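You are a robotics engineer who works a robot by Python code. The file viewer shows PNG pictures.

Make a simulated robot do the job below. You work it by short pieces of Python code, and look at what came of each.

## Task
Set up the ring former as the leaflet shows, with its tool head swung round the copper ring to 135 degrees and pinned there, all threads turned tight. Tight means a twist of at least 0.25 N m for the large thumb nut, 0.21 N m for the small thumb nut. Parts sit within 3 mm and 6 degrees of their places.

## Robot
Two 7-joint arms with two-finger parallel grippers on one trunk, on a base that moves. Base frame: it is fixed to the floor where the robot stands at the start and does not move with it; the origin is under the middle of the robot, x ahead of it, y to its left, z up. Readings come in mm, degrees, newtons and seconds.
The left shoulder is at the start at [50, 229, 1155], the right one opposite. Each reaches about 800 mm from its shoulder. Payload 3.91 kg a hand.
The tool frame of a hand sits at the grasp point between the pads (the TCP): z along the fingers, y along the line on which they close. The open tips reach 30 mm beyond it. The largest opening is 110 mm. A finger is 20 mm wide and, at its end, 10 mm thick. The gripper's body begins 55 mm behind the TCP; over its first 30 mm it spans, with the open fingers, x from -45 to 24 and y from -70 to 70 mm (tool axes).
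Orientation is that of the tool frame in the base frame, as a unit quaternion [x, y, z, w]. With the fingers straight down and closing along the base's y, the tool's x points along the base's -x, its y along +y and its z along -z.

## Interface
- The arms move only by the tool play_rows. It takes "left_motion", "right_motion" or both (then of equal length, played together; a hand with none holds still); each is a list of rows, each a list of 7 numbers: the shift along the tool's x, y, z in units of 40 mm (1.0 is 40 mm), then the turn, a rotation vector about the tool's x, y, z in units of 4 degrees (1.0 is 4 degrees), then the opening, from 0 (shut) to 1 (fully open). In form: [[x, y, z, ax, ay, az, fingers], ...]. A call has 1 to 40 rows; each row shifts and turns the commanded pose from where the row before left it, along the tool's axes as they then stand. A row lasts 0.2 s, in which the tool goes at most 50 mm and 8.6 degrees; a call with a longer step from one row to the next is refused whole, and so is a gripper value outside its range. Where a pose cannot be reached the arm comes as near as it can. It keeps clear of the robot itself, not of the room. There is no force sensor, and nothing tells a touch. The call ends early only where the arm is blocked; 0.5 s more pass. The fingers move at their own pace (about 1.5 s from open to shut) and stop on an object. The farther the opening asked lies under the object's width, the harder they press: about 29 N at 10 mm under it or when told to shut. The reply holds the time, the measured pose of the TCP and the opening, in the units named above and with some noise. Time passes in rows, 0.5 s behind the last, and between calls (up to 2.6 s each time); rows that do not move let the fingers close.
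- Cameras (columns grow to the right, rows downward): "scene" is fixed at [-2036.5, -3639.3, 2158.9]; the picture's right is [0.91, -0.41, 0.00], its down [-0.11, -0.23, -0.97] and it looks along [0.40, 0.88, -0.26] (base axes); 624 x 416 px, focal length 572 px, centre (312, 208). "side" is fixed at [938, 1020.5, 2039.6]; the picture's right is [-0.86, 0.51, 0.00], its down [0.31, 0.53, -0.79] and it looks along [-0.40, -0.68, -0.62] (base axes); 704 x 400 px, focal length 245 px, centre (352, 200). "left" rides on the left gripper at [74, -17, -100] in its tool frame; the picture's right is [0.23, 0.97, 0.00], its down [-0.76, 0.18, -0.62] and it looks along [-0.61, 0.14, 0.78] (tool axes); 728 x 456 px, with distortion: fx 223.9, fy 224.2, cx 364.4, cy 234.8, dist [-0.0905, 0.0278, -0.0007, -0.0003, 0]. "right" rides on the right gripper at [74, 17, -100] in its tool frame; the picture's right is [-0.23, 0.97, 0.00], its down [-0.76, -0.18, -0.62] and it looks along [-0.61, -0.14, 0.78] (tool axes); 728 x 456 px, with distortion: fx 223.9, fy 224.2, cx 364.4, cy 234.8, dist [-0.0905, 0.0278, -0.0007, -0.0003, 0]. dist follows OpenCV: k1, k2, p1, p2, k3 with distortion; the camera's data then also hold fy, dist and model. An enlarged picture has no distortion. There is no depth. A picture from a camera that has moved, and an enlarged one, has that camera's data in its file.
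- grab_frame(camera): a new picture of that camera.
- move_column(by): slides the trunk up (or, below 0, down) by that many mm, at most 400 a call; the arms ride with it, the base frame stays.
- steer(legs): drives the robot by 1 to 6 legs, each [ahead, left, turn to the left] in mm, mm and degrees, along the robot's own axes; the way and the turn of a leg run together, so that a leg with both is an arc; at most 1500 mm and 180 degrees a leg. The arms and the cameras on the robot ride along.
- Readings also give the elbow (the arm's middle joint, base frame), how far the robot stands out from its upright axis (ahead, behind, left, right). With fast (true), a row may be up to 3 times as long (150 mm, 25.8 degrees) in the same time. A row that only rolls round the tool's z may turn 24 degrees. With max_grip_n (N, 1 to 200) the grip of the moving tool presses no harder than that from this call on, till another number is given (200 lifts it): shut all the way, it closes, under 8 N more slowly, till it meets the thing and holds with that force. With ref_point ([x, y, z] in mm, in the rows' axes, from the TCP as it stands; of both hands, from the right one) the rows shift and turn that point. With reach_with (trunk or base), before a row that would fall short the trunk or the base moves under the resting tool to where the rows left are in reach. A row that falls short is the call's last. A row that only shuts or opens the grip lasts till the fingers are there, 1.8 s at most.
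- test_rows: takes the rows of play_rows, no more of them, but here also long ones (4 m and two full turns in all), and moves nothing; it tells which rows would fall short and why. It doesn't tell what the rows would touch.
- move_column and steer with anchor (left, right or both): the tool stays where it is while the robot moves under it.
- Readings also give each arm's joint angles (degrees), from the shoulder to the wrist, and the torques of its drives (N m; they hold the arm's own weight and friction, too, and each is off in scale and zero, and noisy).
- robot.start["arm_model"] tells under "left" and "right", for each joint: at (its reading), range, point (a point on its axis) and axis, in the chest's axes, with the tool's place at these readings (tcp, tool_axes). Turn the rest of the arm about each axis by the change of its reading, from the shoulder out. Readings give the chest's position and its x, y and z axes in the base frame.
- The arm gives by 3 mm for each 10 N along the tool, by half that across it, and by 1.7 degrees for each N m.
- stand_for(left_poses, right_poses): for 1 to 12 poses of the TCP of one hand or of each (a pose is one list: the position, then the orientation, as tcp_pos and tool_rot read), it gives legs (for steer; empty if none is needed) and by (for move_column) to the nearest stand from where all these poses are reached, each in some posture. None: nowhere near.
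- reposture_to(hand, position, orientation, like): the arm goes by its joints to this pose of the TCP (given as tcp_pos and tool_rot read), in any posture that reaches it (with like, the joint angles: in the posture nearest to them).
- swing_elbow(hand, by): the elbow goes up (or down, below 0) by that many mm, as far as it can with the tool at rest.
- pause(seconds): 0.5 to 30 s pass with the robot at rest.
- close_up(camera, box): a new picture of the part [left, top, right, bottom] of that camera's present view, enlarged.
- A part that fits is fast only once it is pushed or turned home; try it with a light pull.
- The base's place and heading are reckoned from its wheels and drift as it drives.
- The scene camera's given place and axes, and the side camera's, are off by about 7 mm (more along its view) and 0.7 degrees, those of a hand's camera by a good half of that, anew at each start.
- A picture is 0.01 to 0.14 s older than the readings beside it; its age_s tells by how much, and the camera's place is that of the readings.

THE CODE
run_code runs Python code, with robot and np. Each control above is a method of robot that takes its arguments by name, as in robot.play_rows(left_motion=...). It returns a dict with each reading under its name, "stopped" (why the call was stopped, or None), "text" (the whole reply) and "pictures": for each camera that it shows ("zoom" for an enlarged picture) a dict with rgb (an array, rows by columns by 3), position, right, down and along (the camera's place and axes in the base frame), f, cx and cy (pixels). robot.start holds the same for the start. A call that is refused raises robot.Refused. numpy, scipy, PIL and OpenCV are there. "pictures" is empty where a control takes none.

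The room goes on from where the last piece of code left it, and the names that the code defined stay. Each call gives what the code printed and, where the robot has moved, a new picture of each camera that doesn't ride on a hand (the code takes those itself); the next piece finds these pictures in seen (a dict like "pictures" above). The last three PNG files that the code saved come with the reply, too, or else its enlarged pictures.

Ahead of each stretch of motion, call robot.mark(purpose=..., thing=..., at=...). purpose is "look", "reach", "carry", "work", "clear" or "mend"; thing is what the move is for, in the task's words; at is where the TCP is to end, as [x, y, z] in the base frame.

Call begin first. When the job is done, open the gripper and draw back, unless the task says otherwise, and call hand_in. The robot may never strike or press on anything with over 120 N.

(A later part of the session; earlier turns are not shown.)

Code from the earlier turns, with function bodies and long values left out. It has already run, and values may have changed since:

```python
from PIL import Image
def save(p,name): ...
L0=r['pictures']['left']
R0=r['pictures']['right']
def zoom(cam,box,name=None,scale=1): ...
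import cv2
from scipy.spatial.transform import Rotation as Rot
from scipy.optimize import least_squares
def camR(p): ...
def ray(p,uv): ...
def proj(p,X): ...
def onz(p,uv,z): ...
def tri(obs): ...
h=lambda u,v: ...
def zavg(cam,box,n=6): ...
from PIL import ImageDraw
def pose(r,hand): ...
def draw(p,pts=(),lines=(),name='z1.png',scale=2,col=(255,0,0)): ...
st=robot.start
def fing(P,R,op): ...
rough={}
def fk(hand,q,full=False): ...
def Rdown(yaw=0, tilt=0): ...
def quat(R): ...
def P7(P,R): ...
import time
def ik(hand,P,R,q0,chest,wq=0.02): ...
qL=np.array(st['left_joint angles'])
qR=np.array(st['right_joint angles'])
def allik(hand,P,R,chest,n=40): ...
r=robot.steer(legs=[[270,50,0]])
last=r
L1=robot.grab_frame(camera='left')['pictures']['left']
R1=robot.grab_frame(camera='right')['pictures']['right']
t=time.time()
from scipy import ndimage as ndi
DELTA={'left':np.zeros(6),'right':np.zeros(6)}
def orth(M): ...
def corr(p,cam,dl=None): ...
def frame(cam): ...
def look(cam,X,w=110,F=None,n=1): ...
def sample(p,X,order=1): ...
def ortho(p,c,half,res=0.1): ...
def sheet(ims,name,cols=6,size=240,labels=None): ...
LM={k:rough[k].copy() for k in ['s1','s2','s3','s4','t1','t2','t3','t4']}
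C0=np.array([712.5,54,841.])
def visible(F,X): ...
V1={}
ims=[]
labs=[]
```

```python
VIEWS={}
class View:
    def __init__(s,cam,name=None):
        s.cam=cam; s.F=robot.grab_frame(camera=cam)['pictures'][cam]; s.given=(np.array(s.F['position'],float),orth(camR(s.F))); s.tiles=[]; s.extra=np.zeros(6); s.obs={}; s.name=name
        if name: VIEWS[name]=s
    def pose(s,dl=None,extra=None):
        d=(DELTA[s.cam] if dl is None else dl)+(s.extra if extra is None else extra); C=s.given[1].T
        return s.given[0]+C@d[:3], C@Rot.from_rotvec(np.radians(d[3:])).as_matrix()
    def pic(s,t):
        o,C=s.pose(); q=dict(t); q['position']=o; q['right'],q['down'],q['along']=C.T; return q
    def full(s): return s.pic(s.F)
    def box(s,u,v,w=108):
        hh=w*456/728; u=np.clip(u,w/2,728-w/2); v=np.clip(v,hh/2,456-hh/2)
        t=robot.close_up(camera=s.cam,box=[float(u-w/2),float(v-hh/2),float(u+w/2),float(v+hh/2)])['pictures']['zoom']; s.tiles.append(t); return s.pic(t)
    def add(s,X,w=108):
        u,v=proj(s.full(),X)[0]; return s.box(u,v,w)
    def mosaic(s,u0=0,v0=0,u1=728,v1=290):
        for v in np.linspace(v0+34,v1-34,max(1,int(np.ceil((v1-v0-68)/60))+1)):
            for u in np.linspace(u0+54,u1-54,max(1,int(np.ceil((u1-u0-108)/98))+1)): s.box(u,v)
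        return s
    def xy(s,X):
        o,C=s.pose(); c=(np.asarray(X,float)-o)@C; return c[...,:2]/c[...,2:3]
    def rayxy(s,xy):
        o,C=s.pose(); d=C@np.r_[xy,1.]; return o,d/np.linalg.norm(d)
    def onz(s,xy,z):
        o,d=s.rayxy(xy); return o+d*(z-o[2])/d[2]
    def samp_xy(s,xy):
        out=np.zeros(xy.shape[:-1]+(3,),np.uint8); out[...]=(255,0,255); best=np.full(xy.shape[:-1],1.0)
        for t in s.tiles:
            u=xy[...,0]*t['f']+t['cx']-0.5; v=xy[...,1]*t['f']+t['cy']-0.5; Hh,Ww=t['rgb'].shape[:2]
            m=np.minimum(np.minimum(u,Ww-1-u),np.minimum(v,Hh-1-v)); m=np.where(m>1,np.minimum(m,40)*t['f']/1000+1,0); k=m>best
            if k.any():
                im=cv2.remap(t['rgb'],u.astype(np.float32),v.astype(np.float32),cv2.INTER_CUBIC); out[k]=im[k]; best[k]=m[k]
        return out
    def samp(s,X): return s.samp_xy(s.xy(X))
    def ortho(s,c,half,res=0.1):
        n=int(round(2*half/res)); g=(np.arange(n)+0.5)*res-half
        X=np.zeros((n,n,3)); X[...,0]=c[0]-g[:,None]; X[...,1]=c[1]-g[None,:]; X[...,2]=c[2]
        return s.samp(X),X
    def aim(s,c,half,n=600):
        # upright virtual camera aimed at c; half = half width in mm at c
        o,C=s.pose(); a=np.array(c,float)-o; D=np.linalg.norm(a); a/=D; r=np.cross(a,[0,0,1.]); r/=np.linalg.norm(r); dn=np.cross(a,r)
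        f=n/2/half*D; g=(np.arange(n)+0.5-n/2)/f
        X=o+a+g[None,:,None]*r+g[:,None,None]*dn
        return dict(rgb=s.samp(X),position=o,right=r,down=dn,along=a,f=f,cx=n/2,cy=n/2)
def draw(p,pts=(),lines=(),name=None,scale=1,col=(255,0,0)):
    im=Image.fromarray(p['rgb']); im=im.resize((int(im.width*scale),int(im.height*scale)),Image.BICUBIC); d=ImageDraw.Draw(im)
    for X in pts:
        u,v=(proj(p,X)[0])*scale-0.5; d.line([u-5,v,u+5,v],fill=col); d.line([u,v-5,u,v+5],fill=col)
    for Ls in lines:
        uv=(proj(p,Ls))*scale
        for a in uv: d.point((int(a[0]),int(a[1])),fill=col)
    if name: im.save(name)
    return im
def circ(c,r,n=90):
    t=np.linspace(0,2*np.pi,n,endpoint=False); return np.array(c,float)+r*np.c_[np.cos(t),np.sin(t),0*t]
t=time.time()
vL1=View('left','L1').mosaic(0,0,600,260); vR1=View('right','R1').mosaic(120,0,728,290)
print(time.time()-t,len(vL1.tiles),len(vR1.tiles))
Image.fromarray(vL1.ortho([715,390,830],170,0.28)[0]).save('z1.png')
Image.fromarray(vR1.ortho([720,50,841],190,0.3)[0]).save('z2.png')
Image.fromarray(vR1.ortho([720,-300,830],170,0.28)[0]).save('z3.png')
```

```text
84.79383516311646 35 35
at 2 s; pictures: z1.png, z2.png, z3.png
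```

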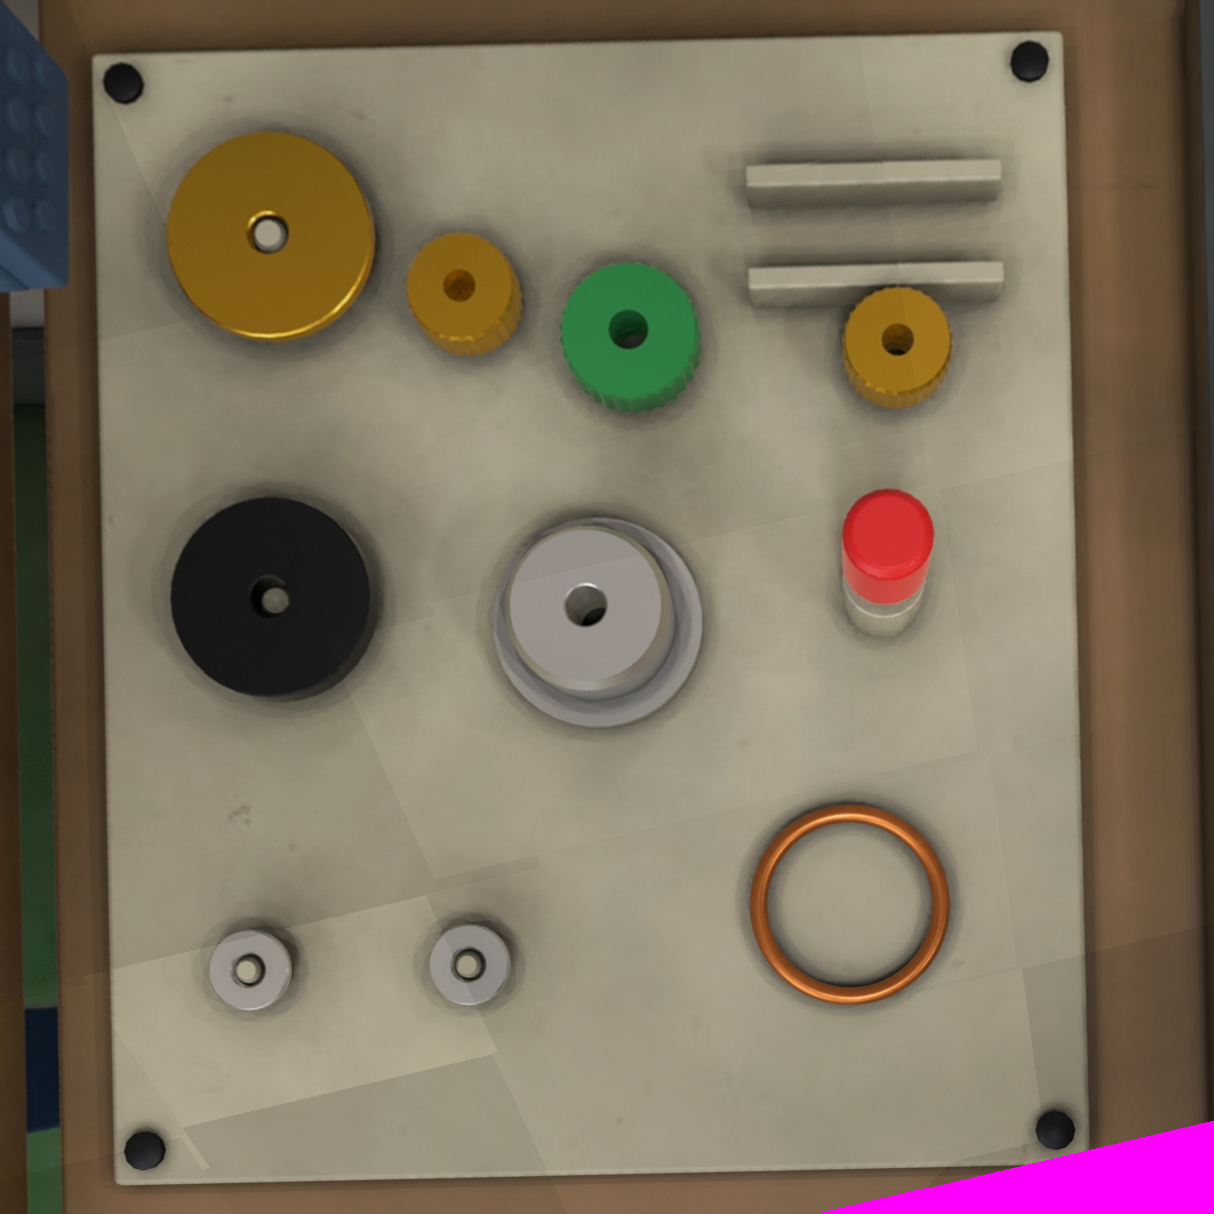

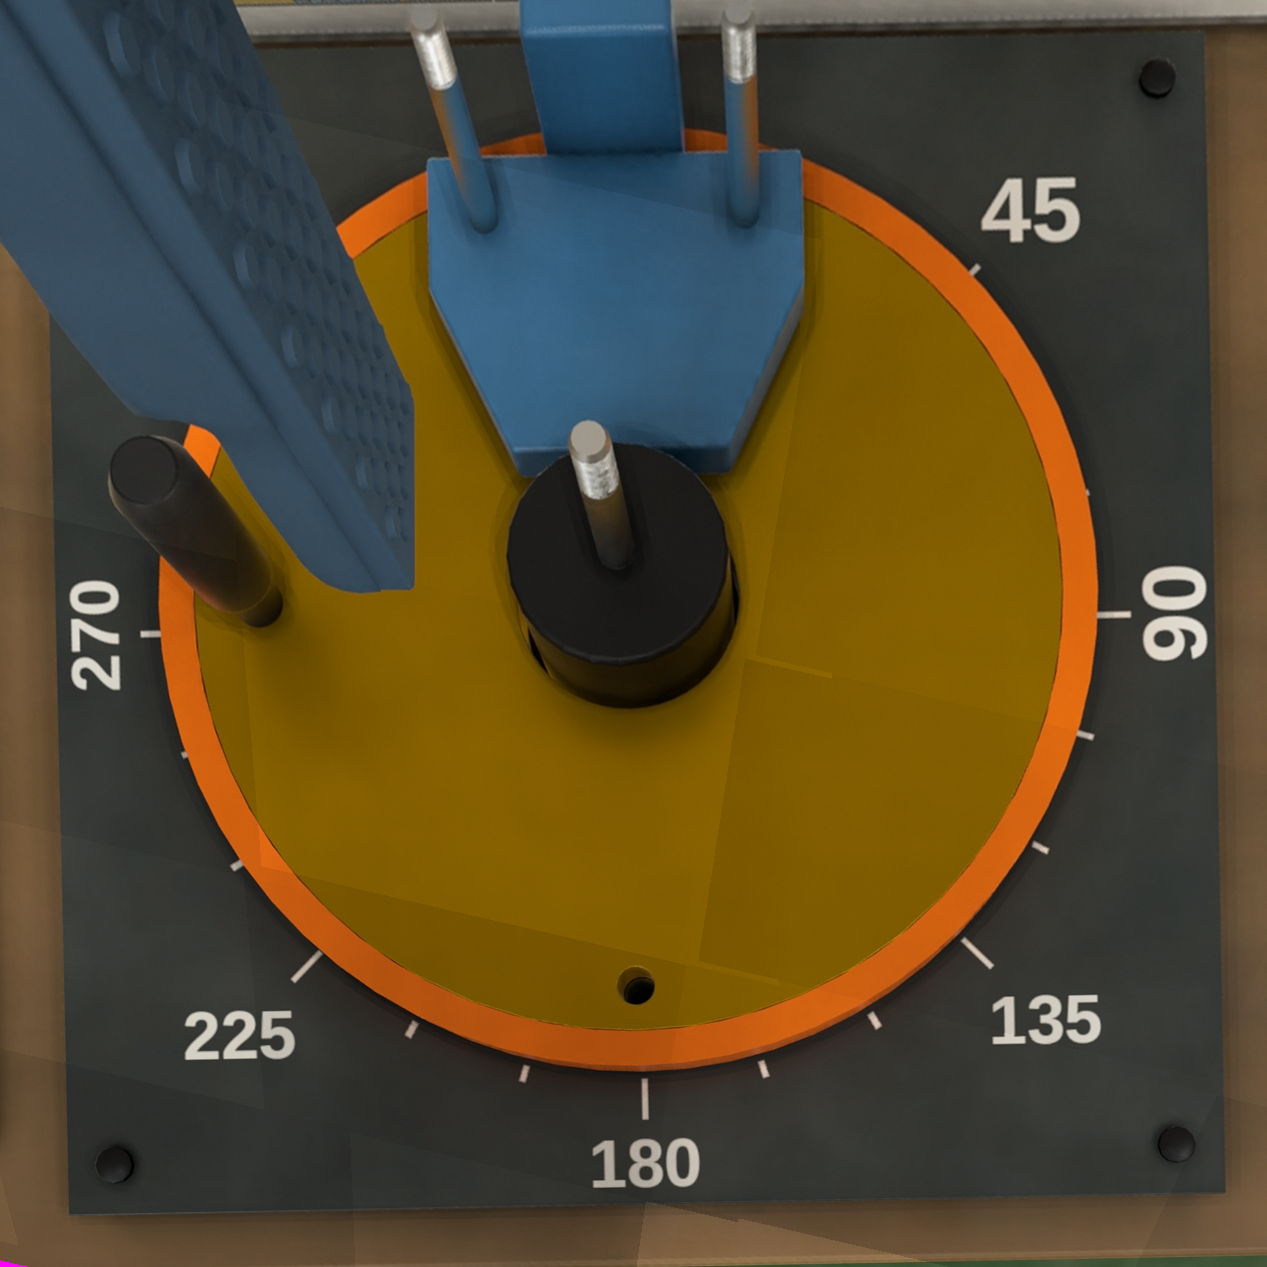

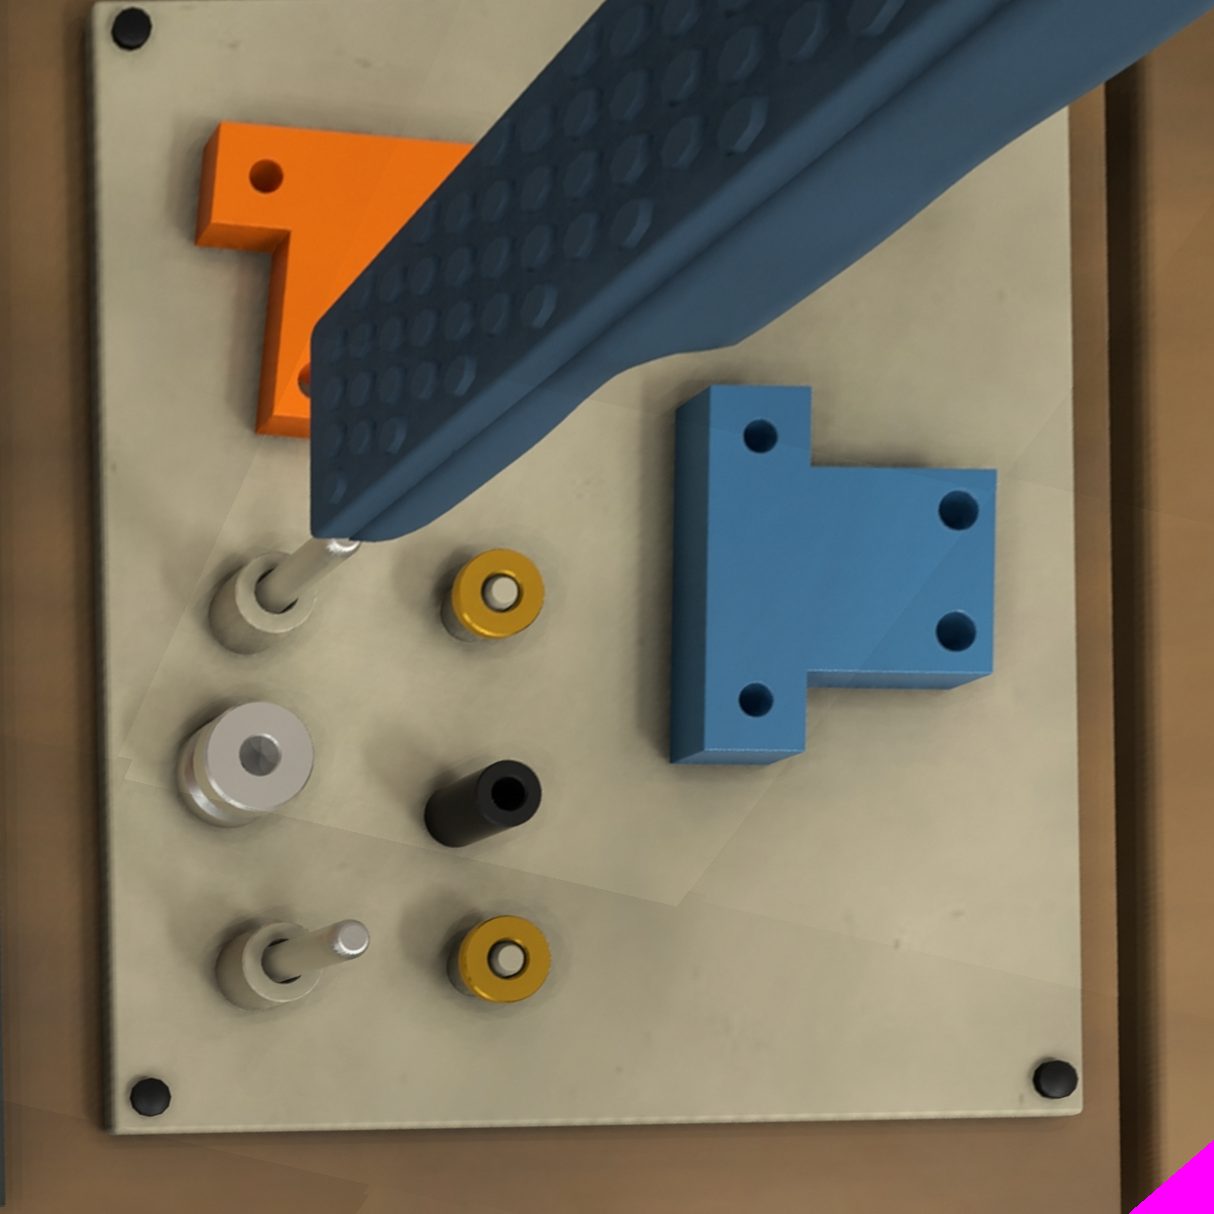

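```python
ch=np.array([272,51.5,1154.5])
Robs=Rdown(65,42); Pobs=np.array([630,-265,1075.])-Robs@np.array([74,17,-100.]); print(Pobs)
qo,e=ik('right',Pobs,Robs,np.array([70,70,-90,120,90,-45,0.]),ch); print(qo,e,fk('right',qo,True)[2][3]+ch)
def jpath(hand,q0,q1):
    for s in np.linspace(0,1,9):
        q=q0+(q1-q0)*s; P,R,pts,_=fk(hand,q,True); print(round(s,2),P+ch,R[:,2],pts[3]+ch)
jpath('right',qR,qo)
Pl=np.array([810,478,980.]); Rl=Rdown(-60)
ql,e=ik('left',Pl,Rl,np.array([80,55,-95,70,90,-78,-40.]),ch); print(ql,e)
jpath('left',qL,ql)
```

```text
[ 696.93 -161.7  1050.2 ]
[ 83.6   75.36 -75.46 120.34 108.38 -58.75 -23.38] 0.006122825636374548 [ 419.   -472.59 1148.62]
0.0 [ 618.75  -10.85 1124.25] [-0.  0. -1.] [ 604.83 -293.05 1210.86]
0.12 [ 562.63   24.59 1140.04] [-0.39  0.36 -0.85] [ 592.55 -323.72 1198.58]
0.25 [ 539.56   51.37 1201.99] [-0.58  0.68 -0.44] [ 576.54 -352.65 1186.92]
0.38 [ 573.07   56.62 1274.91] [-0.45  0.89  0.02] [ 557.03 -379.51 1176.25]
0.5 [ 653.36   32.77 1314.51] [-0.06  0.95  0.32] [ 534.3  -403.98 1166.93]
0.62 [ 741.52  -16.3  1293.17] [0.4  0.87 0.29] [ 508.71 -425.76 1159.26]
0.75 [ 791.26  -75.59 1216.41] [ 0.68  0.73 -0.03] [ 480.67 -444.6  1153.52]
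0.88 [ 774.75 -127.18 1120.13] [ 0.63  0.63 -0.45] [ 450.6  -460.27 1149.92]
1.0 [ 696.93 -161.7  1050.2 ] [ 0.28  0.61 -0.74] [ 419.   -472.59 1148.62]
[ 92.69  55.67 -91.43  68.54  91.13 -91.28 -47.15] 0.002031118962577982
0.0 [ 690.93  341.56 1123.38] [-0. -0. -1.] [ 436.17  498.2  1344.4 ]
0.12 [ 686.34  449.53 1141.41] [ 0.1  -0.02 -0.99] [ 376.8   535.04 1323.9 ]
0.25 [ 665.54  533.42 1125.58] [ 0.17 -0.08 -0.98] [ 335.08  563.42 1282.07]
0.38 [ 651.16  581.69 1080.63] [ 0.19 -0.16 -0.97] [ 318.3   582.07 1228.87]
0.5 [ 656.77  592.17 1023.88] [ 0.17 -0.25 -0.95] [ 328.66  590.27 1176.54]
0.62 [683.2  572.19 974.99] [ 0.12 -0.31 -0.94] [ 362.76  587.94 1136.98]
0.75 [722.84 535.99 947.72] [ 0.05 -0.3  -0.95] [ 412.4   575.59 1119.33]
0.88 [767.01 500.08 948.34] [ 0.   -0.2  -0.98] [ 466.43  554.24 1128.18]
1.0 [810. 478. 980.] [ 0.  0. -1.] [ 513.09  525.25 1162.92]
at 2 s; pictures: none, as the robot has not moved
```

```python
robot.mark(purpose='reach',thing='brass disc',at=[float(x) for x in Pl])
try:
    r=robot.reposture_to(hand='left',position=[float(x) for x in Pl],orientation=[float(x) for x in quat(Rl)],like=[float(x) for x in ql]); print(r['text']); last=r
except robot.Refused as e: print('refused',e)
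robot.mark(purpose='clear',thing='ring former',at=[float(x) for x in Pobs])
try:
    r=robot.reposture_to(hand='right',position=[float(x) for x in Pobs],orientation=[float(x) for x in quat(Robs)],like=[float(x) for x in qo]); print(r['text']); last=r
except robot.Refused as e: print('refused',e)
draw(frame('left'),name='z1.png',scale=1.5); draw(frame('right'),name='z2.png',scale=1.5)
```

```text
clock: 6.6
left_tcp_pos: [811.0, 478.7, 979.0]
left_tool_rot: [0.502, 0.865, 0.001, 0.001]
left_opening: 109.8
left_joint angles: [89.1, 55.5, -86.0, 68.3, 88.3, -92.7, -47.6]
left_joint torques: [11.64, 1.1, 5.28, 1.09, 0.12, 0.01, 0.03]
left_elbow: [513.7, 524.3, 1156.3]
right_tcp_pos: [620.0, -11.1, 1124.0]
right_tool_rot: [-0.001, 1.0, 0.0, 0.0]
right_opening: 109.9
right_joint angles: [99.6, 25.3, -69.8, 111.8, -72.1, 108.8, -88.9]
right_joint torques: [11.7, 1.21, 5.28, -2.69, 0.06, 0.06, -0.33]
right_elbow: [610.0, -294.0, 1212.4]
trunk travel left (down, up): [-375.0, 128.0]
robot x, y, heading: [268.5, 49.3, -0.0]
stands out: [605.0, 295.0, 533.0, 409.0]
chest position: [271.7, 49.6, 1157.4]
chest axes: [[1.0, 0.0028, -0.0001], [-0.0028, 1.0, 0.0], [0.0001, 0.0, 1.0]]
clock: 11.2
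left_tcp_pos: [810.8, 478.8, 979.2]
left_tool_rot: [0.5, 0.866, 0.0, 0.001]
left_opening: 109.8
left_joint angles: [90.5, 55.6, -87.9, 68.3, 89.4, -92.3, -47.5]
left_joint torques: [11.9, 0.18, 5.32, 0.63, 0.06, 0.0, 0.03]
left_elbow: [511.0, 526.1, 1154.0]
right_tcp_pos: [697.3, -161.5, 1050.2]
right_tool_rot: [-0.501, 0.788, 0.194, 0.302]
right_opening: 109.9
right_joint angles: [81.9, 75.4, -73.8, 120.6, 107.9, -58.8, -22.8]
right_joint torques: [7.22, 1.21, 5.75, -1.33, 0.22, 0.72, -0.29]
right_elbow: [418.9, -476.2, 1147.4]
trunk travel left (down, up): [-375.0, 128.0]
robot x, y, heading: [268.5, 49.3, -0.0]
stands out: [605.0, 295.0, 533.0, 589.0]
chest position: [272.3, 49.4, 1154.7]
chest axes: [[1.0, 0.0028, -0.0001], [-0.0028, 1.0, -0.0001], [0.0001, 0.0001, 1.0]]
at 11 s; pictures: scene, side, z1.png, z2.png
```

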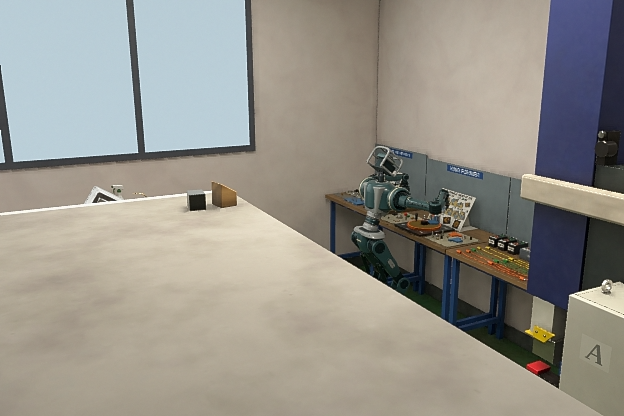

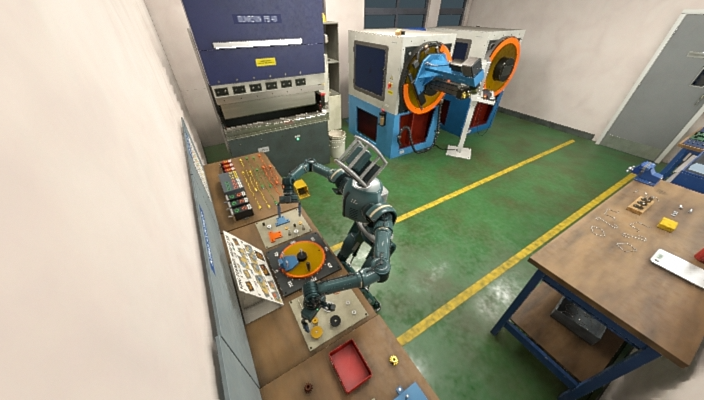

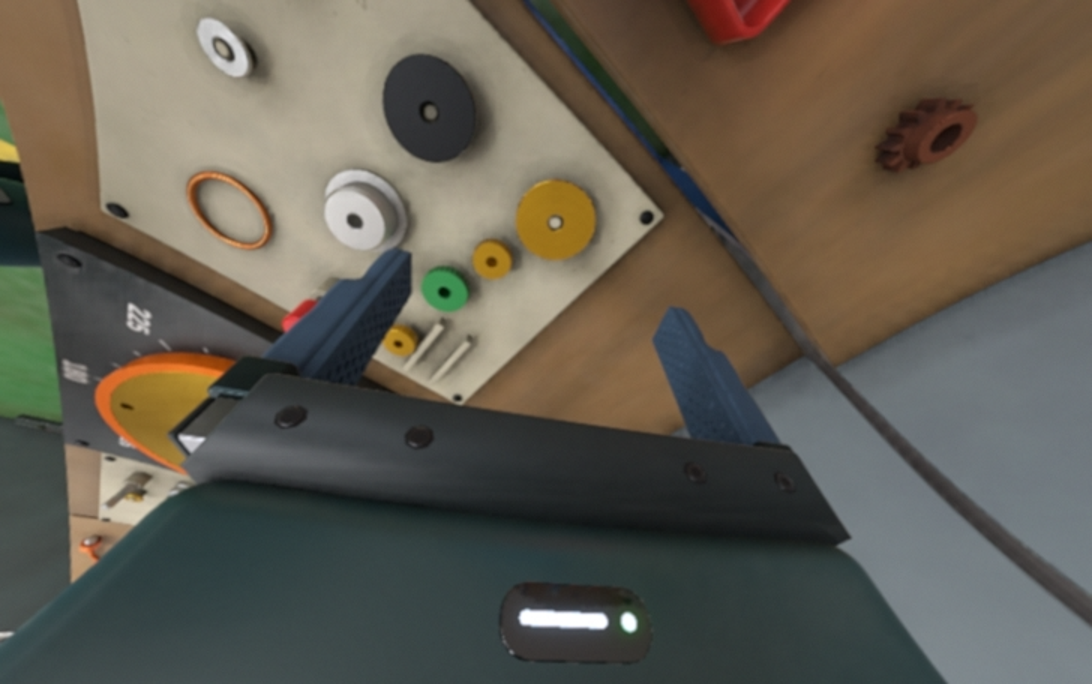

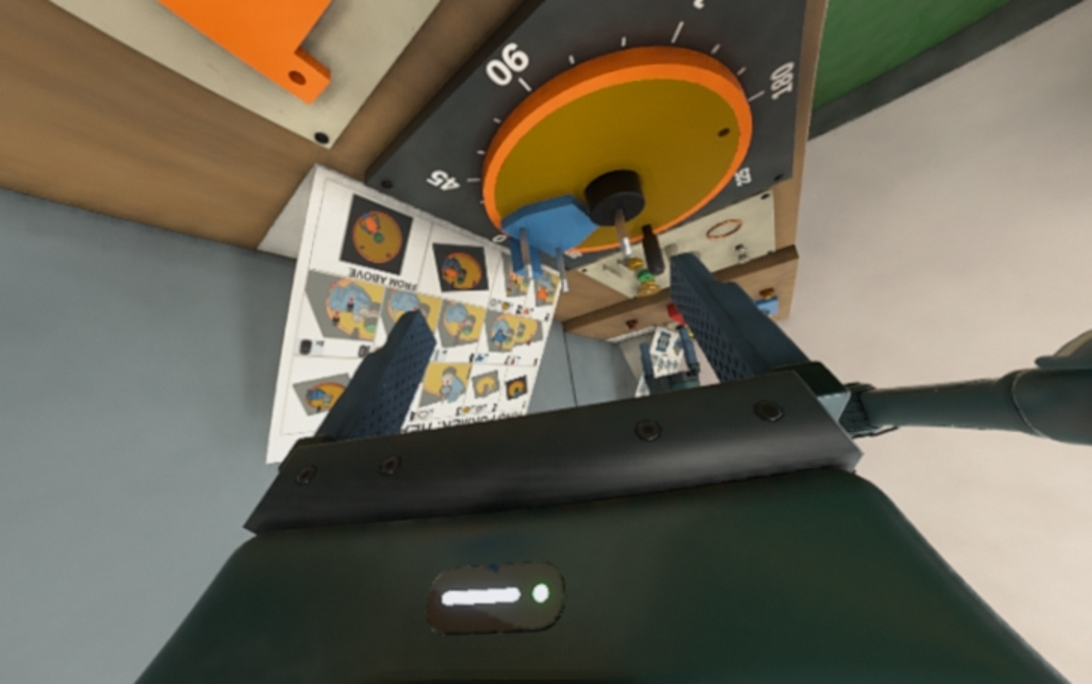

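```python
vL2=View('left','L2').mosaic(0,0,480,310); vR2=View('right','R2').mosaic(120,0,560,300)
# leaflet rectified through its corners in the full picture
def xyof(v,uv):
    F=v.F; K=np.array([[F['f'],0,F['cx']],[0,F['fy'],F['cy']],[0,0,1.]])
    return cv2.undistortPointsIter(np.array([[uv]],float),K,np.array(F['dist'],float),None,None,(3,100,1e-9))[0,0]
TL,TR,BR=np.array([1030,283,1075.]),np.array([1036,-135,1077.]),np.array([892,-137,826.])
g=np.linspace(-0.03,1.03,1600); g2=np.linspace(-0.03,1.05,1150)
X=TL+g[None,:,None]*(TR-TL)+g2[:,None,None]*(BR-TR)
Image.fromarray(vR2.samp(X)).save('z1.png')
draw(vR2.aim([750,55,890],130,1300),name='z2.png')
```

```text
at 11 s; pictures: z1.png, z2.png
```

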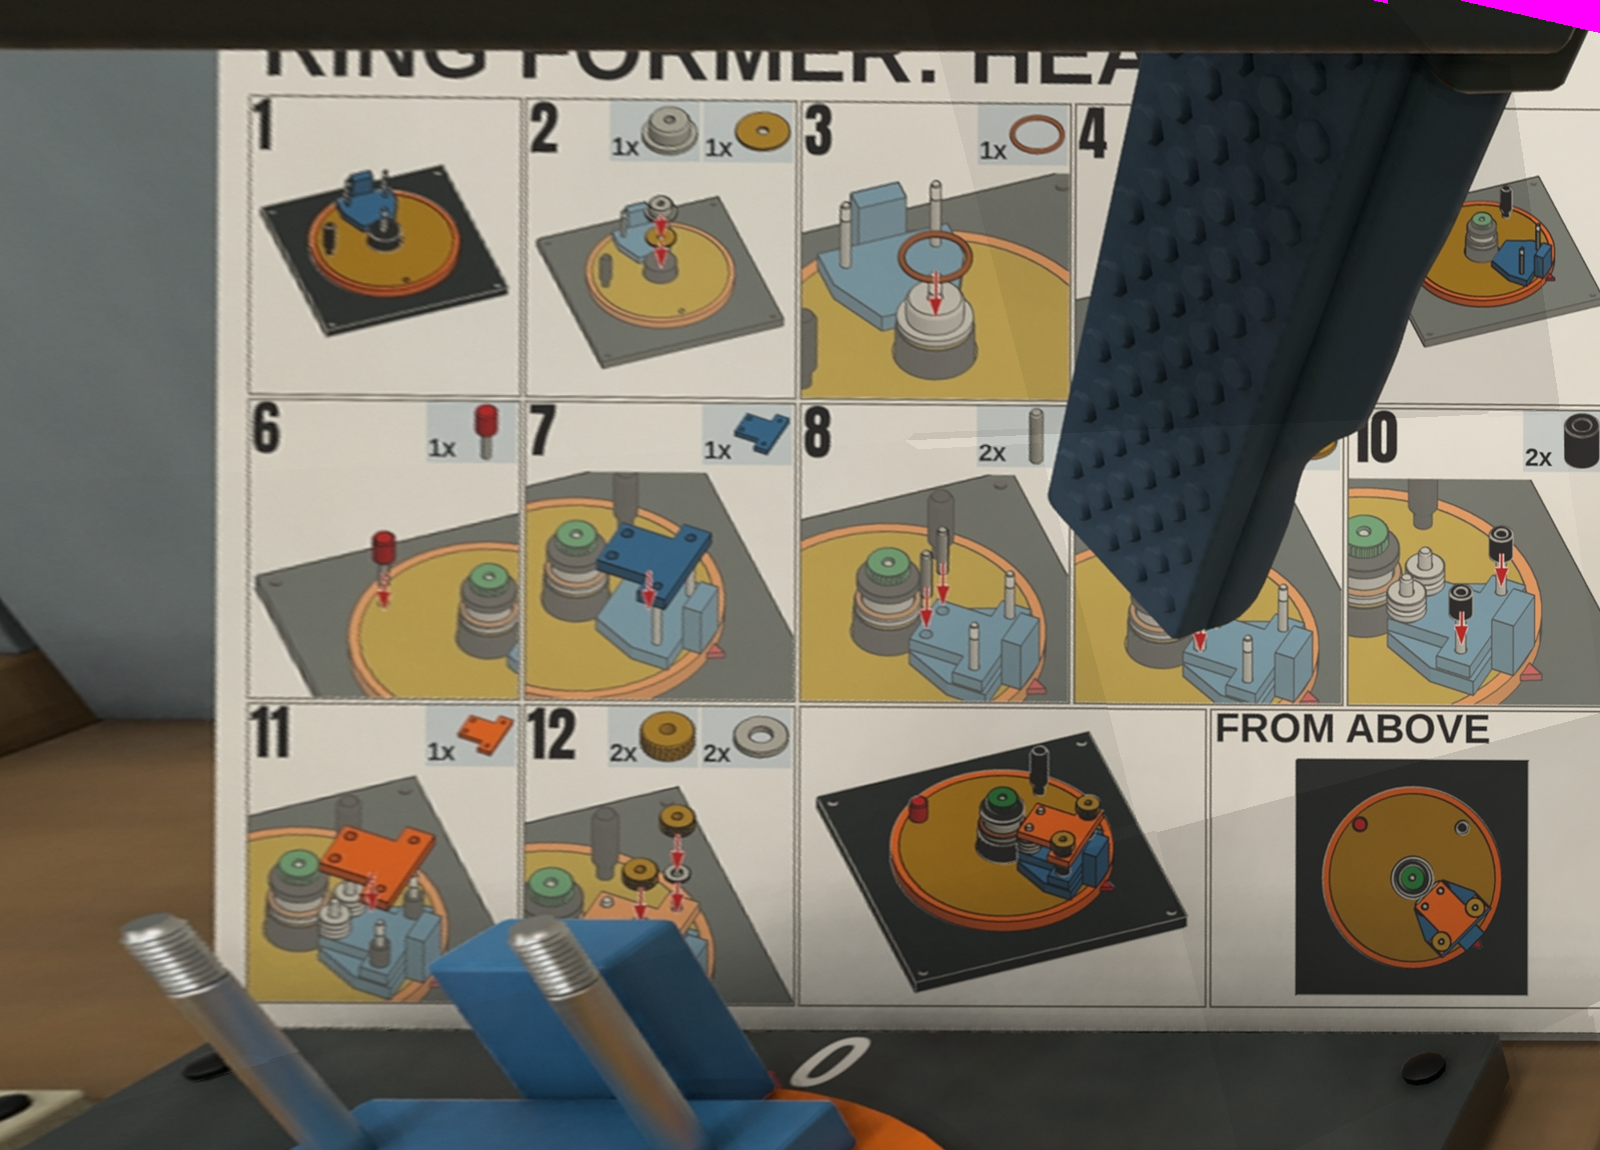

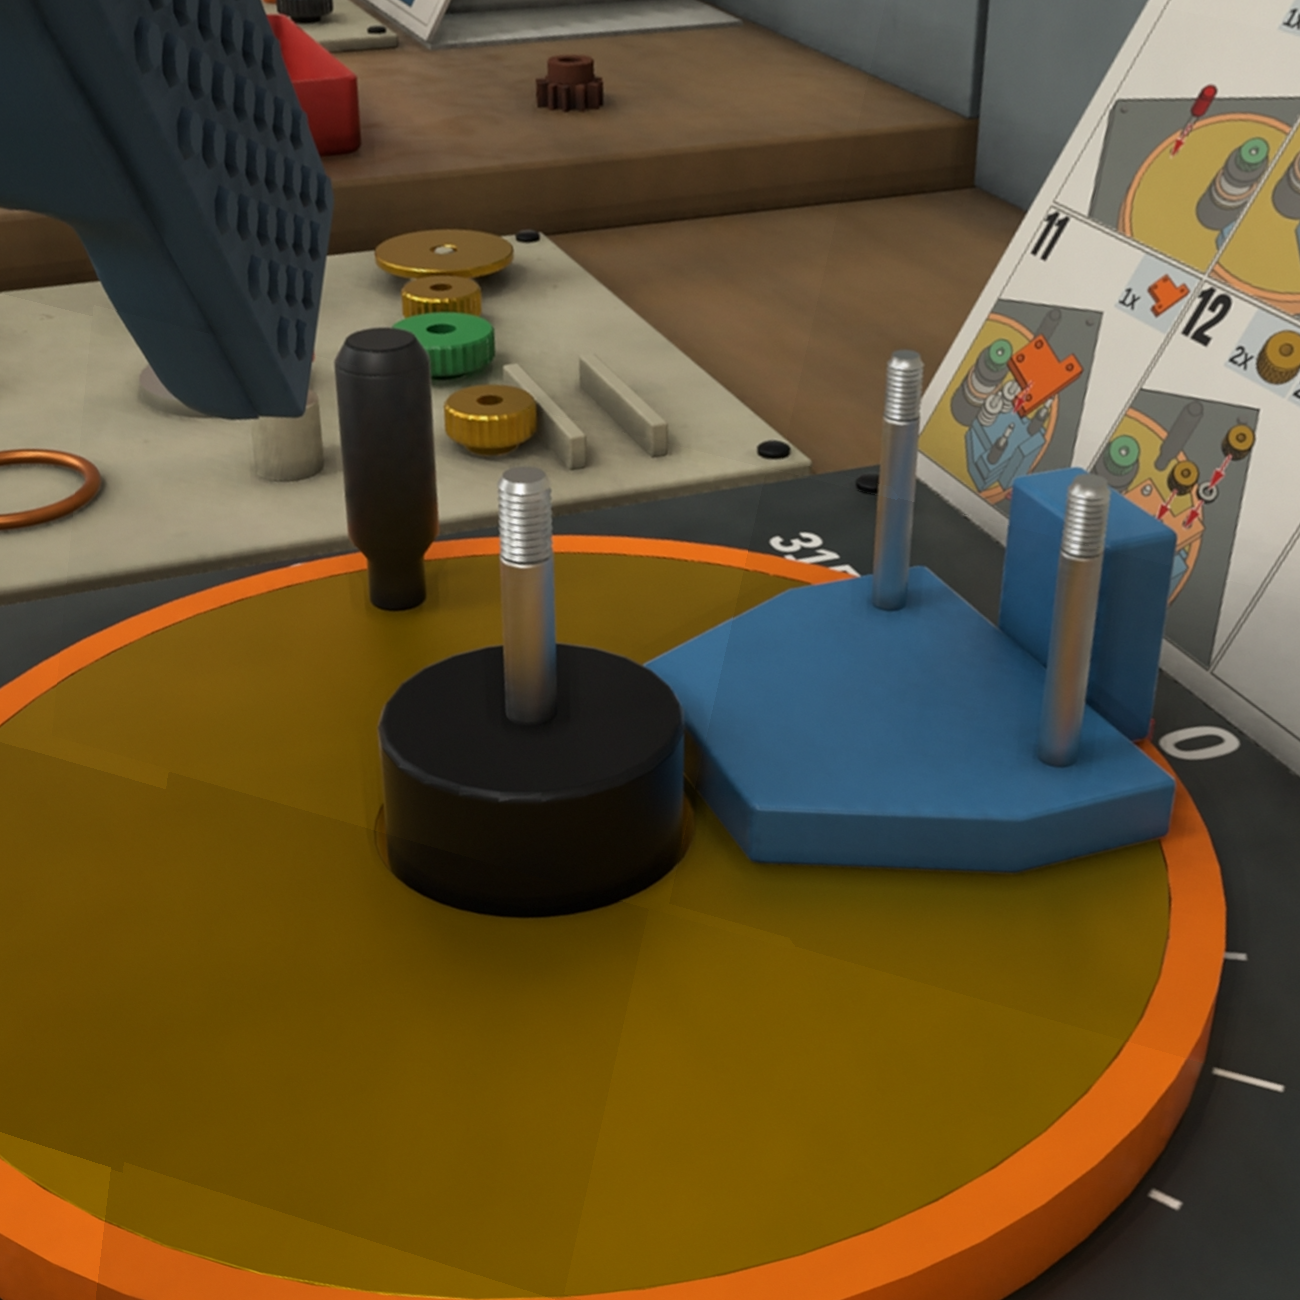

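```python
def o2w(X,px):  # ortho pixel (col,row; continuous) -> world
    res=X[0,0,0]-X[1,0,0]; return X[0,0]+np.array([-(px[1]-0.5)*res,-(px[0]-0.5)*res,0])
def det_screw(v,c,half=14):
    im,X=v.ortho(c,half,0.1); g=im.astype(float); 
    if ((im[...,0]==255)&(im[...,1]==0)).mean()>0.3: return None,im
    lum=g[...,:2].mean(-1); lum[(im[...,0]==255)&(im[...,1]==0)]=200
    hi=np.percentile(lum,80); lo=np.percentile(lum,4); m=lum<lo+0.42*(hi-lo)
    m=ndi.binary_fill_holes(ndi.binary_opening(m,iterations=3)); lab,n=ndi.label(m); best=None
    for i in range(1,n+1):
        k=lab==i; A=k.sum()*0.01
        if not 70<A<150 or k[0].any() or k[-1].any() or k[:,0].any() or k[:,-1].any(): continue
        cy,cx=ndi.center_of_mass(k); best=(cx+.5,cy+.5,A)
    if best is None or hi<70: return None,im
    im=im.copy(); cv2.drawMarker(im,(int(best[0]),int(best[1])),(255,0,0),cv2.MARKER_CROSS,30,2)
    return v.xy(o2w(X,best[:2])),im
NUMA={}
def det_num(v,c,key,half=26):
    im,X=v.ortho(c,half,0.1); g=im.astype(float); lum=g.min(-1); 
    lo=np.median(lum); hi=np.percentile(lum,96)
    if hi<lo+50: return None,im
    m=lum>(lo+hi)/2; lab,n=ndi.label(m); M=np.zeros_like(m); cnt=0
    for i in range(1,n+1):
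        k=lab==i; A=k.sum()*0.01; ys,xs=np.nonzero(k); ext=max(np.ptp(ys),np.ptp(xs))*0.1
        if A>34 and ext>12 and not(k[0].any() or k[-1].any() or k[:,0].any() or k[:,-1].any()): M|=k; cnt+=1
    if not M.any(): return None,im
    ys,xs=np.nonzero(M); sz=np.array([np.ptp(xs),np.ptp(ys)])*0.1
    if key in NUMA:
        if np.abs(sz-NUMA[key][0]).max()>1.0 or abs(M.sum()*.01/NUMA[key][1]-1)>0.2: return None,im
    cx,cy=xs.mean()+.5,ys.mean()+.5
    im=im.copy(); cv2.drawMarker(im,(int(cx),int(cy)),(255,0,0),cv2.MARKER_CROSS,50,4); det_num.last=(sz,M.sum()*.01)
    return v.xy(o2w(X,(cx,cy))),im
def wl(px,c,half,res): return np.array([c[0]+half-px[1]*res,c[1]+half-px[0]*res,c[2]])
LM={'s1':wl((1055,1130),[715,390,830],170,.28),'s2':wl((1030,62),[715,390,830],170,.28),'s3':wl((123,83),[715,390,830],170,.28),'s4':wl((144,1150),[715,390,830],170,.28),
 't1':wl((150,1097),[720,-300,830],170,.28),'t2':wl((1055,1079),[720,-300,830],170,.28),'t4':wl((131,27),[720,-300,830],170,.28)}
LM['t3']=LM['t2']+LM['t4']-LM['t1']
for k,px in {'n45':(1031,210),'n90':(1175,613),'n135':(1046,1020),'n180':(645,1163),'n225':(240,1035),'n270':(95,636)}.items(): LM[k]=wl(px,[720,50,841],190,.3)
cc=(LM['n45']+LM['n225'])/2; LM['n315']=2*cc-LM['n135']; LM['n0']=2*cc-LM['n180']
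def detect(v,keys=None,show=None,half=14):
    for k in keys or LM:
        o,C=v.pose()
        if (LM[k]-o)@C[:,2]<20 or np.hypot(*v.xy(LM[k]))>2.6: continue
        xy,im=(det_num(v,LM[k],k) if k[0]=='n' else det_screw(v,LM[k],half))
        if xy is not None:
            v.obs[k]=xy
            if k[0]=='n' and k not in NUMA and v.name=='R1': NUMA[k]=det_num.last
            if show is not None: show.append((im,(v.name or '')+k))
show=[]
for v in (vR1,vL1,vL2,vR2): detect(v,show=show,half=18)
sheet([s[0] for s in show],'z1.png',8,180,[s[1] for s in show])
```

```text
at 11 s; pictures: z1.png
```

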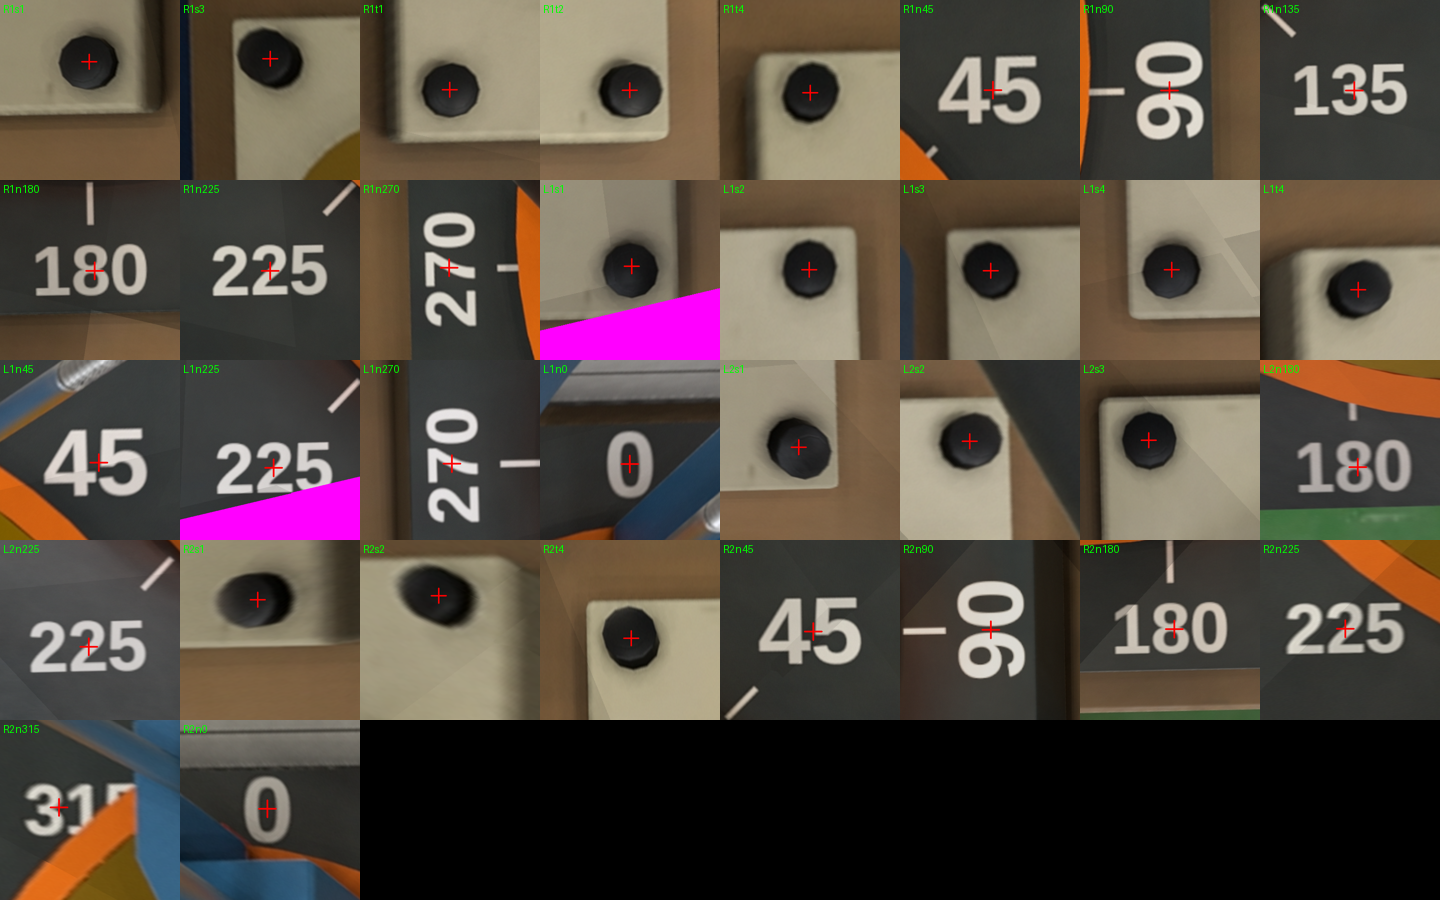

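```python
def det_screw(v,c,half=14):
    im,X=v.ortho(c,half,0.1); g=im.astype(float); bad=(im[...,0]==255)&(im[...,1]==0)
    if bad.mean()>0.3: return None,im
    lum=g[...,:2].mean(-1); lum[bad]=np.median(lum[~bad])
    hi=np.percentile(lum,80); lo=np.percentile(lum,4); m=lum<lo+0.40*(hi-lo)
    m=ndi.binary_fill_holes(ndi.binary_opening(m,iterations=3)); lab,n=ndi.label(m); best=None
    for i in range(1,n+1):
        k=lab==i; A=k.sum()*0.01
        if not 70<A<160 or k[0].any() or k[-1].any() or k[:,0].any() or k[:,-1].any(): continue
        cy,cx=ndi.center_of_mass(k); best=(cx,cy)
    if best is None or hi<70: return None,im
    L=ndi.gaussian_filter(lum,1.5); t=np.linspace(0,2*np.pi,72,endpoint=False); rr=np.arange(40,85,0.5); pts=[]
    for a in t:
        pr=ndi.map_coordinates(L,[best[1]+rr*np.sin(a),best[0]+rr*np.cos(a)],order=1,mode='nearest'); gr=np.gradient(pr); i=gr.argmax(); pts.append([best[0]+rr[i]*np.cos(a),best[1]+rr[i]*np.sin(a)])
    pts=np.float32(pts); (cx,cy),ax,an=cv2.fitEllipse(pts)
    ca,sa=np.cos(np.radians(an)),np.sin(np.radians(an)); d=pts-[cx,cy]; e=np.hypot((d[:,0]*ca+d[:,1]*sa)/ax[0]*2,(-d[:,0]*sa+d[:,1]*ca)/ax[1]*2)-1
    if e.std()>0.04 or min(ax)<100 or min(ax)>118: return None,im
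    im=im.copy(); cv2.drawMarker(im,(int(cx),int(cy)),(255,0,0),cv2.MARKER_CROSS,30,2); cv2.ellipse(im,((cx,cy),ax,an),(255,0,0),1)
    return v.xy(o2w(X,(cx+.5,cy+.5))),im
show=[]
for v in (vR1,vL1,vL2,vR2): v.obs={}; detect(v,show=show,half=18)
vL1.obs.pop('n225',None); vR2.obs.pop('n315',None); LM.pop('n315')
NUMA['n0']=(np.array([13.3,19.5]),0); NUMA.pop('n0')
def BA(views,sp=0.15,sr=0.03,fin=None,verbose=True,apply=True):
    keys=[k for k in LM if sum(k in v.obs for v in views)>=1]
    grp=lambda k:k[0]
    def unpack(x):
        D={'left':x[:6],'right':x[6:12]}; z={'s':x[12],'t':x[12],'n':x[13]}; n=len(keys)
        P={k:np.r_[x[14+2*i:16+2*i],z[grp(k)]] for i,k in enumerate(keys)}; E=x[14+2*n:].reshape(-1,6); return D,P,E
    def res(x,det=False):
        D,P,E=unpack(x); r=[]; dd=[]
        for v,e in zip(views,E):
            o,C=v.pose(D[v.cam],e)
            for k,xy in v.obs.items():
                if k not in P: continue
                c=(P[k]-o)@C; d=np.r_[xy,1]; d=d/np.linalg.norm(d); dist=np.linalg.norm(c); er=np.cross(c,d)
                sg=0.05+0.0002*dist; r+=list(er/sg); dd.append((v.name,k,round(float(np.linalg.norm(er)),2)))
            r+=list(e[:3]/sp)+list(e[3:]/sr)
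        for cam in D:
            r+=list(D[cam][:3]/4)+list(D[cam][3:]/0.4)
        if fin: r+=list(fin(D))
        return dd if det else np.array(r)
    x0=np.r_[DELTA['left'],DELTA['right'],LM['s1'][2],LM['n45'][2],np.concatenate([LM[k][:2] for k in keys]),np.concatenate([v.extra for v in views])]
    s=least_squares(res,x0,loss='soft_l1',x_scale='jac'); D,P,E=unpack(s.x)
    sd=np.sqrt(np.diag(np.linalg.pinv(s.jac.T@s.jac)))
    if verbose:
        print('cost',s.cost,'D',D,'z',s.x[12:14]); print('sd',sd[:14]); dd=res(s.x,True); print('rms',np.sqrt(np.mean([d[2]**2 for d in dd])),sorted(dd,key=lambda d:-d[2])[:8])
        for v,e in list(zip(views,E))[-8:]: print(v.name,e)
    if apply:
        for c in D: DELTA[c]=D[c].copy()
        LM.update(P)
        for v,e in zip(views,E): v.extra=e.copy()
BA([vL1,vR1,vL2,vR2])
print(LM)
sheet([s[0] for s in show if s[1][2]!='n'],'z1.png',8,180,[s[1] for s in show if s[1][2]!='n'])
```

```text
cost 4.580203547890835 D {'left': array([-0.52,  0.4 ,  4.27, -0.23,  0.11,  0.08]), 'right': array([ 0.68,  0.22,  1.68,  0.24,  0.11, -0.16])} z [828.21 839.46]
sd [0.63 0.74 1.03 0.06 0.07 0.08 0.75 1.03 0.9  0.05 0.08 0.06 0.87 0.87]
rms 0.045626945786653106 [('R2', 's2', 0.09), ('L1', 't4', 0.08), ('R2', 'n0', 0.08), ('R1', 's1', 0.07), ('R1', 'n90', 0.07), ('L1', 's2', 0.06), ('R1', 'n180', 0.06), ('R1', 'n270', 0.06)]
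L1 [-0.01  0.02 -0.02 -0.01 -0.01 -0.02]
R1 [-0.05  0.1  -0.04 -0.03 -0.01  0.  ]
L2 [ 0.01 -0.02  0.03  0.01  0.01  0.02]
R2 [ 0.05 -0.1   0.04  0.03  0.01 -0.  ]
{'s1': array([573.18, 266.06, 828.21]), 's2': array([871.89, 273.19, 828.21]), 's3': array([866.1 , 526.92, 828.21]), 's4': array([567.28, 520.32, 828.21]), 't1': array([ 583.28, -171.7 ,  828.21]), 't2': array([ 589.06, -425.22,  828.21]), 't4': array([ 881.89, -164.93,  828.21]), 't3': array([ 887.48, -420.08,  830.  ]), 'n45': array([846.63, -68.49, 839.46]), 'n90': array([ 726.19, -111.21,  839.46]), 'n135': array([604.16, -74.36, 839.46]), 'n180': array([560.65,  45.72, 839.46]), 'n225': array([598.74, 168.77, 839.46]), 'n270': array([719.19, 212.8 , 839.46]), 'n0': array([884.85,  54.5 , 839.46])}
at 11 s; pictures: z1.png
```

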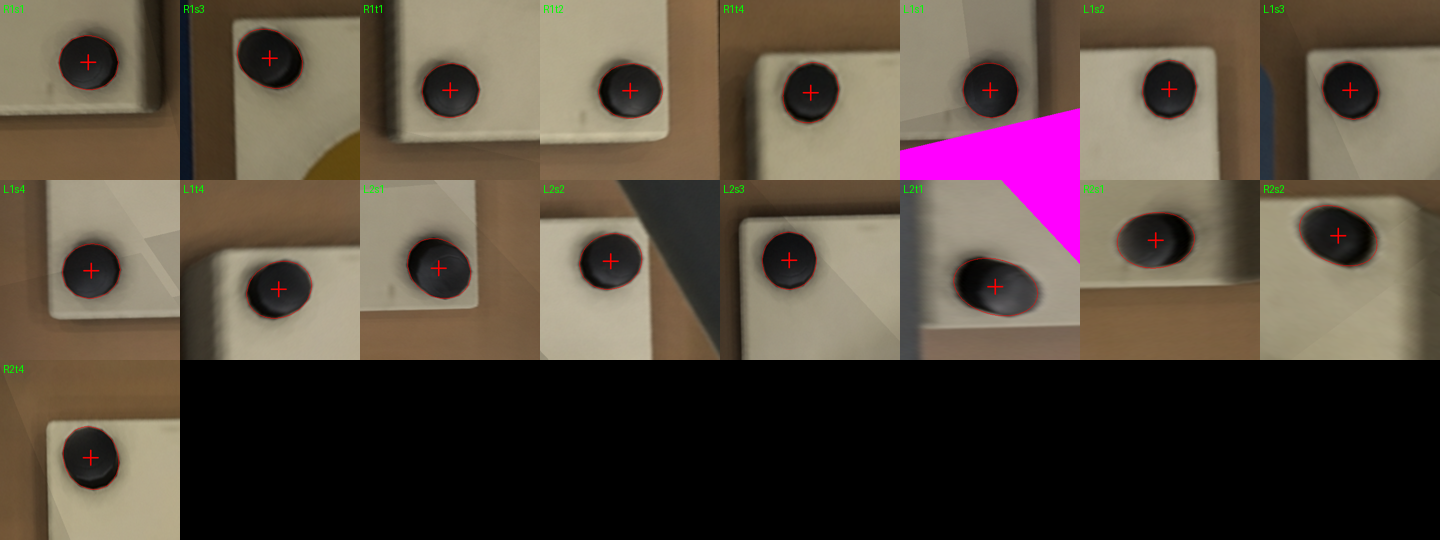

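```python
PAIRS={'left':[],'right':[]}
def addpair(hand,P,q,given): PAIRS[hand].append((np.array(P,float),Rot.from_quat(q).as_matrix(),given))
gv=lambda p:(np.array(p['position'],float),orth(camR(p)))
addpair('left',st['left_tcp_pos'],st['left_tool_rot'],gv(L0)); addpair('right',st['right_tcp_pos'],st['right_tool_rot'],gv(R0))
addpair('left',[690.4,340.4,1123.2],[-0.001,1,0,0],vL1.given); addpair('right',[619.7,-11.1,1124.2],[-0.001,1,0,0],vR1.given)
addpair('left',last['left_tcp_pos'],last['left_tool_rot'],vL2.given); addpair('right',last['right_tcp_pos'],last['right_tool_rot'],vR2.given)
HE={}
def fitHE(verbose=True):
    for hand in PAIRS:
        t=np.array([R.T@(g[0]-P) for P,R,g in PAIRS[hand]]); M=orth(np.mean([R.T@g[1].T for P,R,g in PAIRS[hand]],0))
        if verbose: print(hand,len(t),t.mean(0),t.std(0),np.round(M.T,4).tolist())
    return
fitHE()
# nominal: mirror-symmetric mount
def nomHE(s):
    t=np.array([74.,-17*s,-100]); a=np.array([-0.6062,0.1413*s,0.7826]); r=np.array([0.2271*s,0.9739,0]); a/=np.linalg.norm(a); r-=a*(r@a); r/=np.linalg.norm(r)
    return t,np.c_[r,np.cross(a,r),a]
HE={'left':nomHE(1),'right':nomHE(-1)}
def toolpose(v,extra=True):
    t,M=HE[v.cam]; C=v.given[1].T; o=v.given[0]
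    if extra: o=o+C@v.extra[:3]; C=C@Rot.from_rotvec(np.radians(v.extra[3:])).as_matrix()
    R=C@M.T; return o-R@t,R
print(toolpose(vL2)[0],toolpose(vR2)[0])
def padview(v,y,res=0.05):
    P,R=toolpose(v); xs=np.arange(-16,16,res)+res/2; zs=np.arange(8,36,res)+res/2
    X=P+xs[None,:,None]*R[:,0]+y*R[:,1]+zs[:,None,None]*R[:,2]
    im=Image.fromarray(np.clip(v.samp(X).astype(float)*1.6,0,255).astype(np.uint8)); d=ImageDraw.Draw(im)
    for x in (-10,10):
        for z in np.arange(8,36,0.5): d.point(((x+16)/res,(z-8)/res),fill=(255,0,0))
    for x in np.arange(-16,16,0.5): d.point(((x+16)/res,22/res),fill=(255,0,0))
    return im
S=Image.new('RGB',(1280,1120))
for i,v in enumerate((vL1,vR1)):
    for j,y in enumerate((-55,55)): S.paste(padview(v,y),(j*640,i*560))
S.save('z1.png')
```

```text
left 3 [  73.58  -16.48 -100.01] [0.48 0.28 0.1 ] [[0.2272, 0.9738, 0.0004], [-0.7614, 0.1779, -0.6234], [-0.6071, 0.1413, 0.7819]]
right 3 [  73.89   16.81 -100.05] [0.8  0.5  0.41] [[-0.227, 0.9739, 0.0003], [-0.7627, -0.1776, -0.6218], [-0.6055, -0.1414, 0.7832]]
[811.44 477.76 979.48] [ 697.93 -162.2  1049.81]
at 11 s; pictures: z1.png
```

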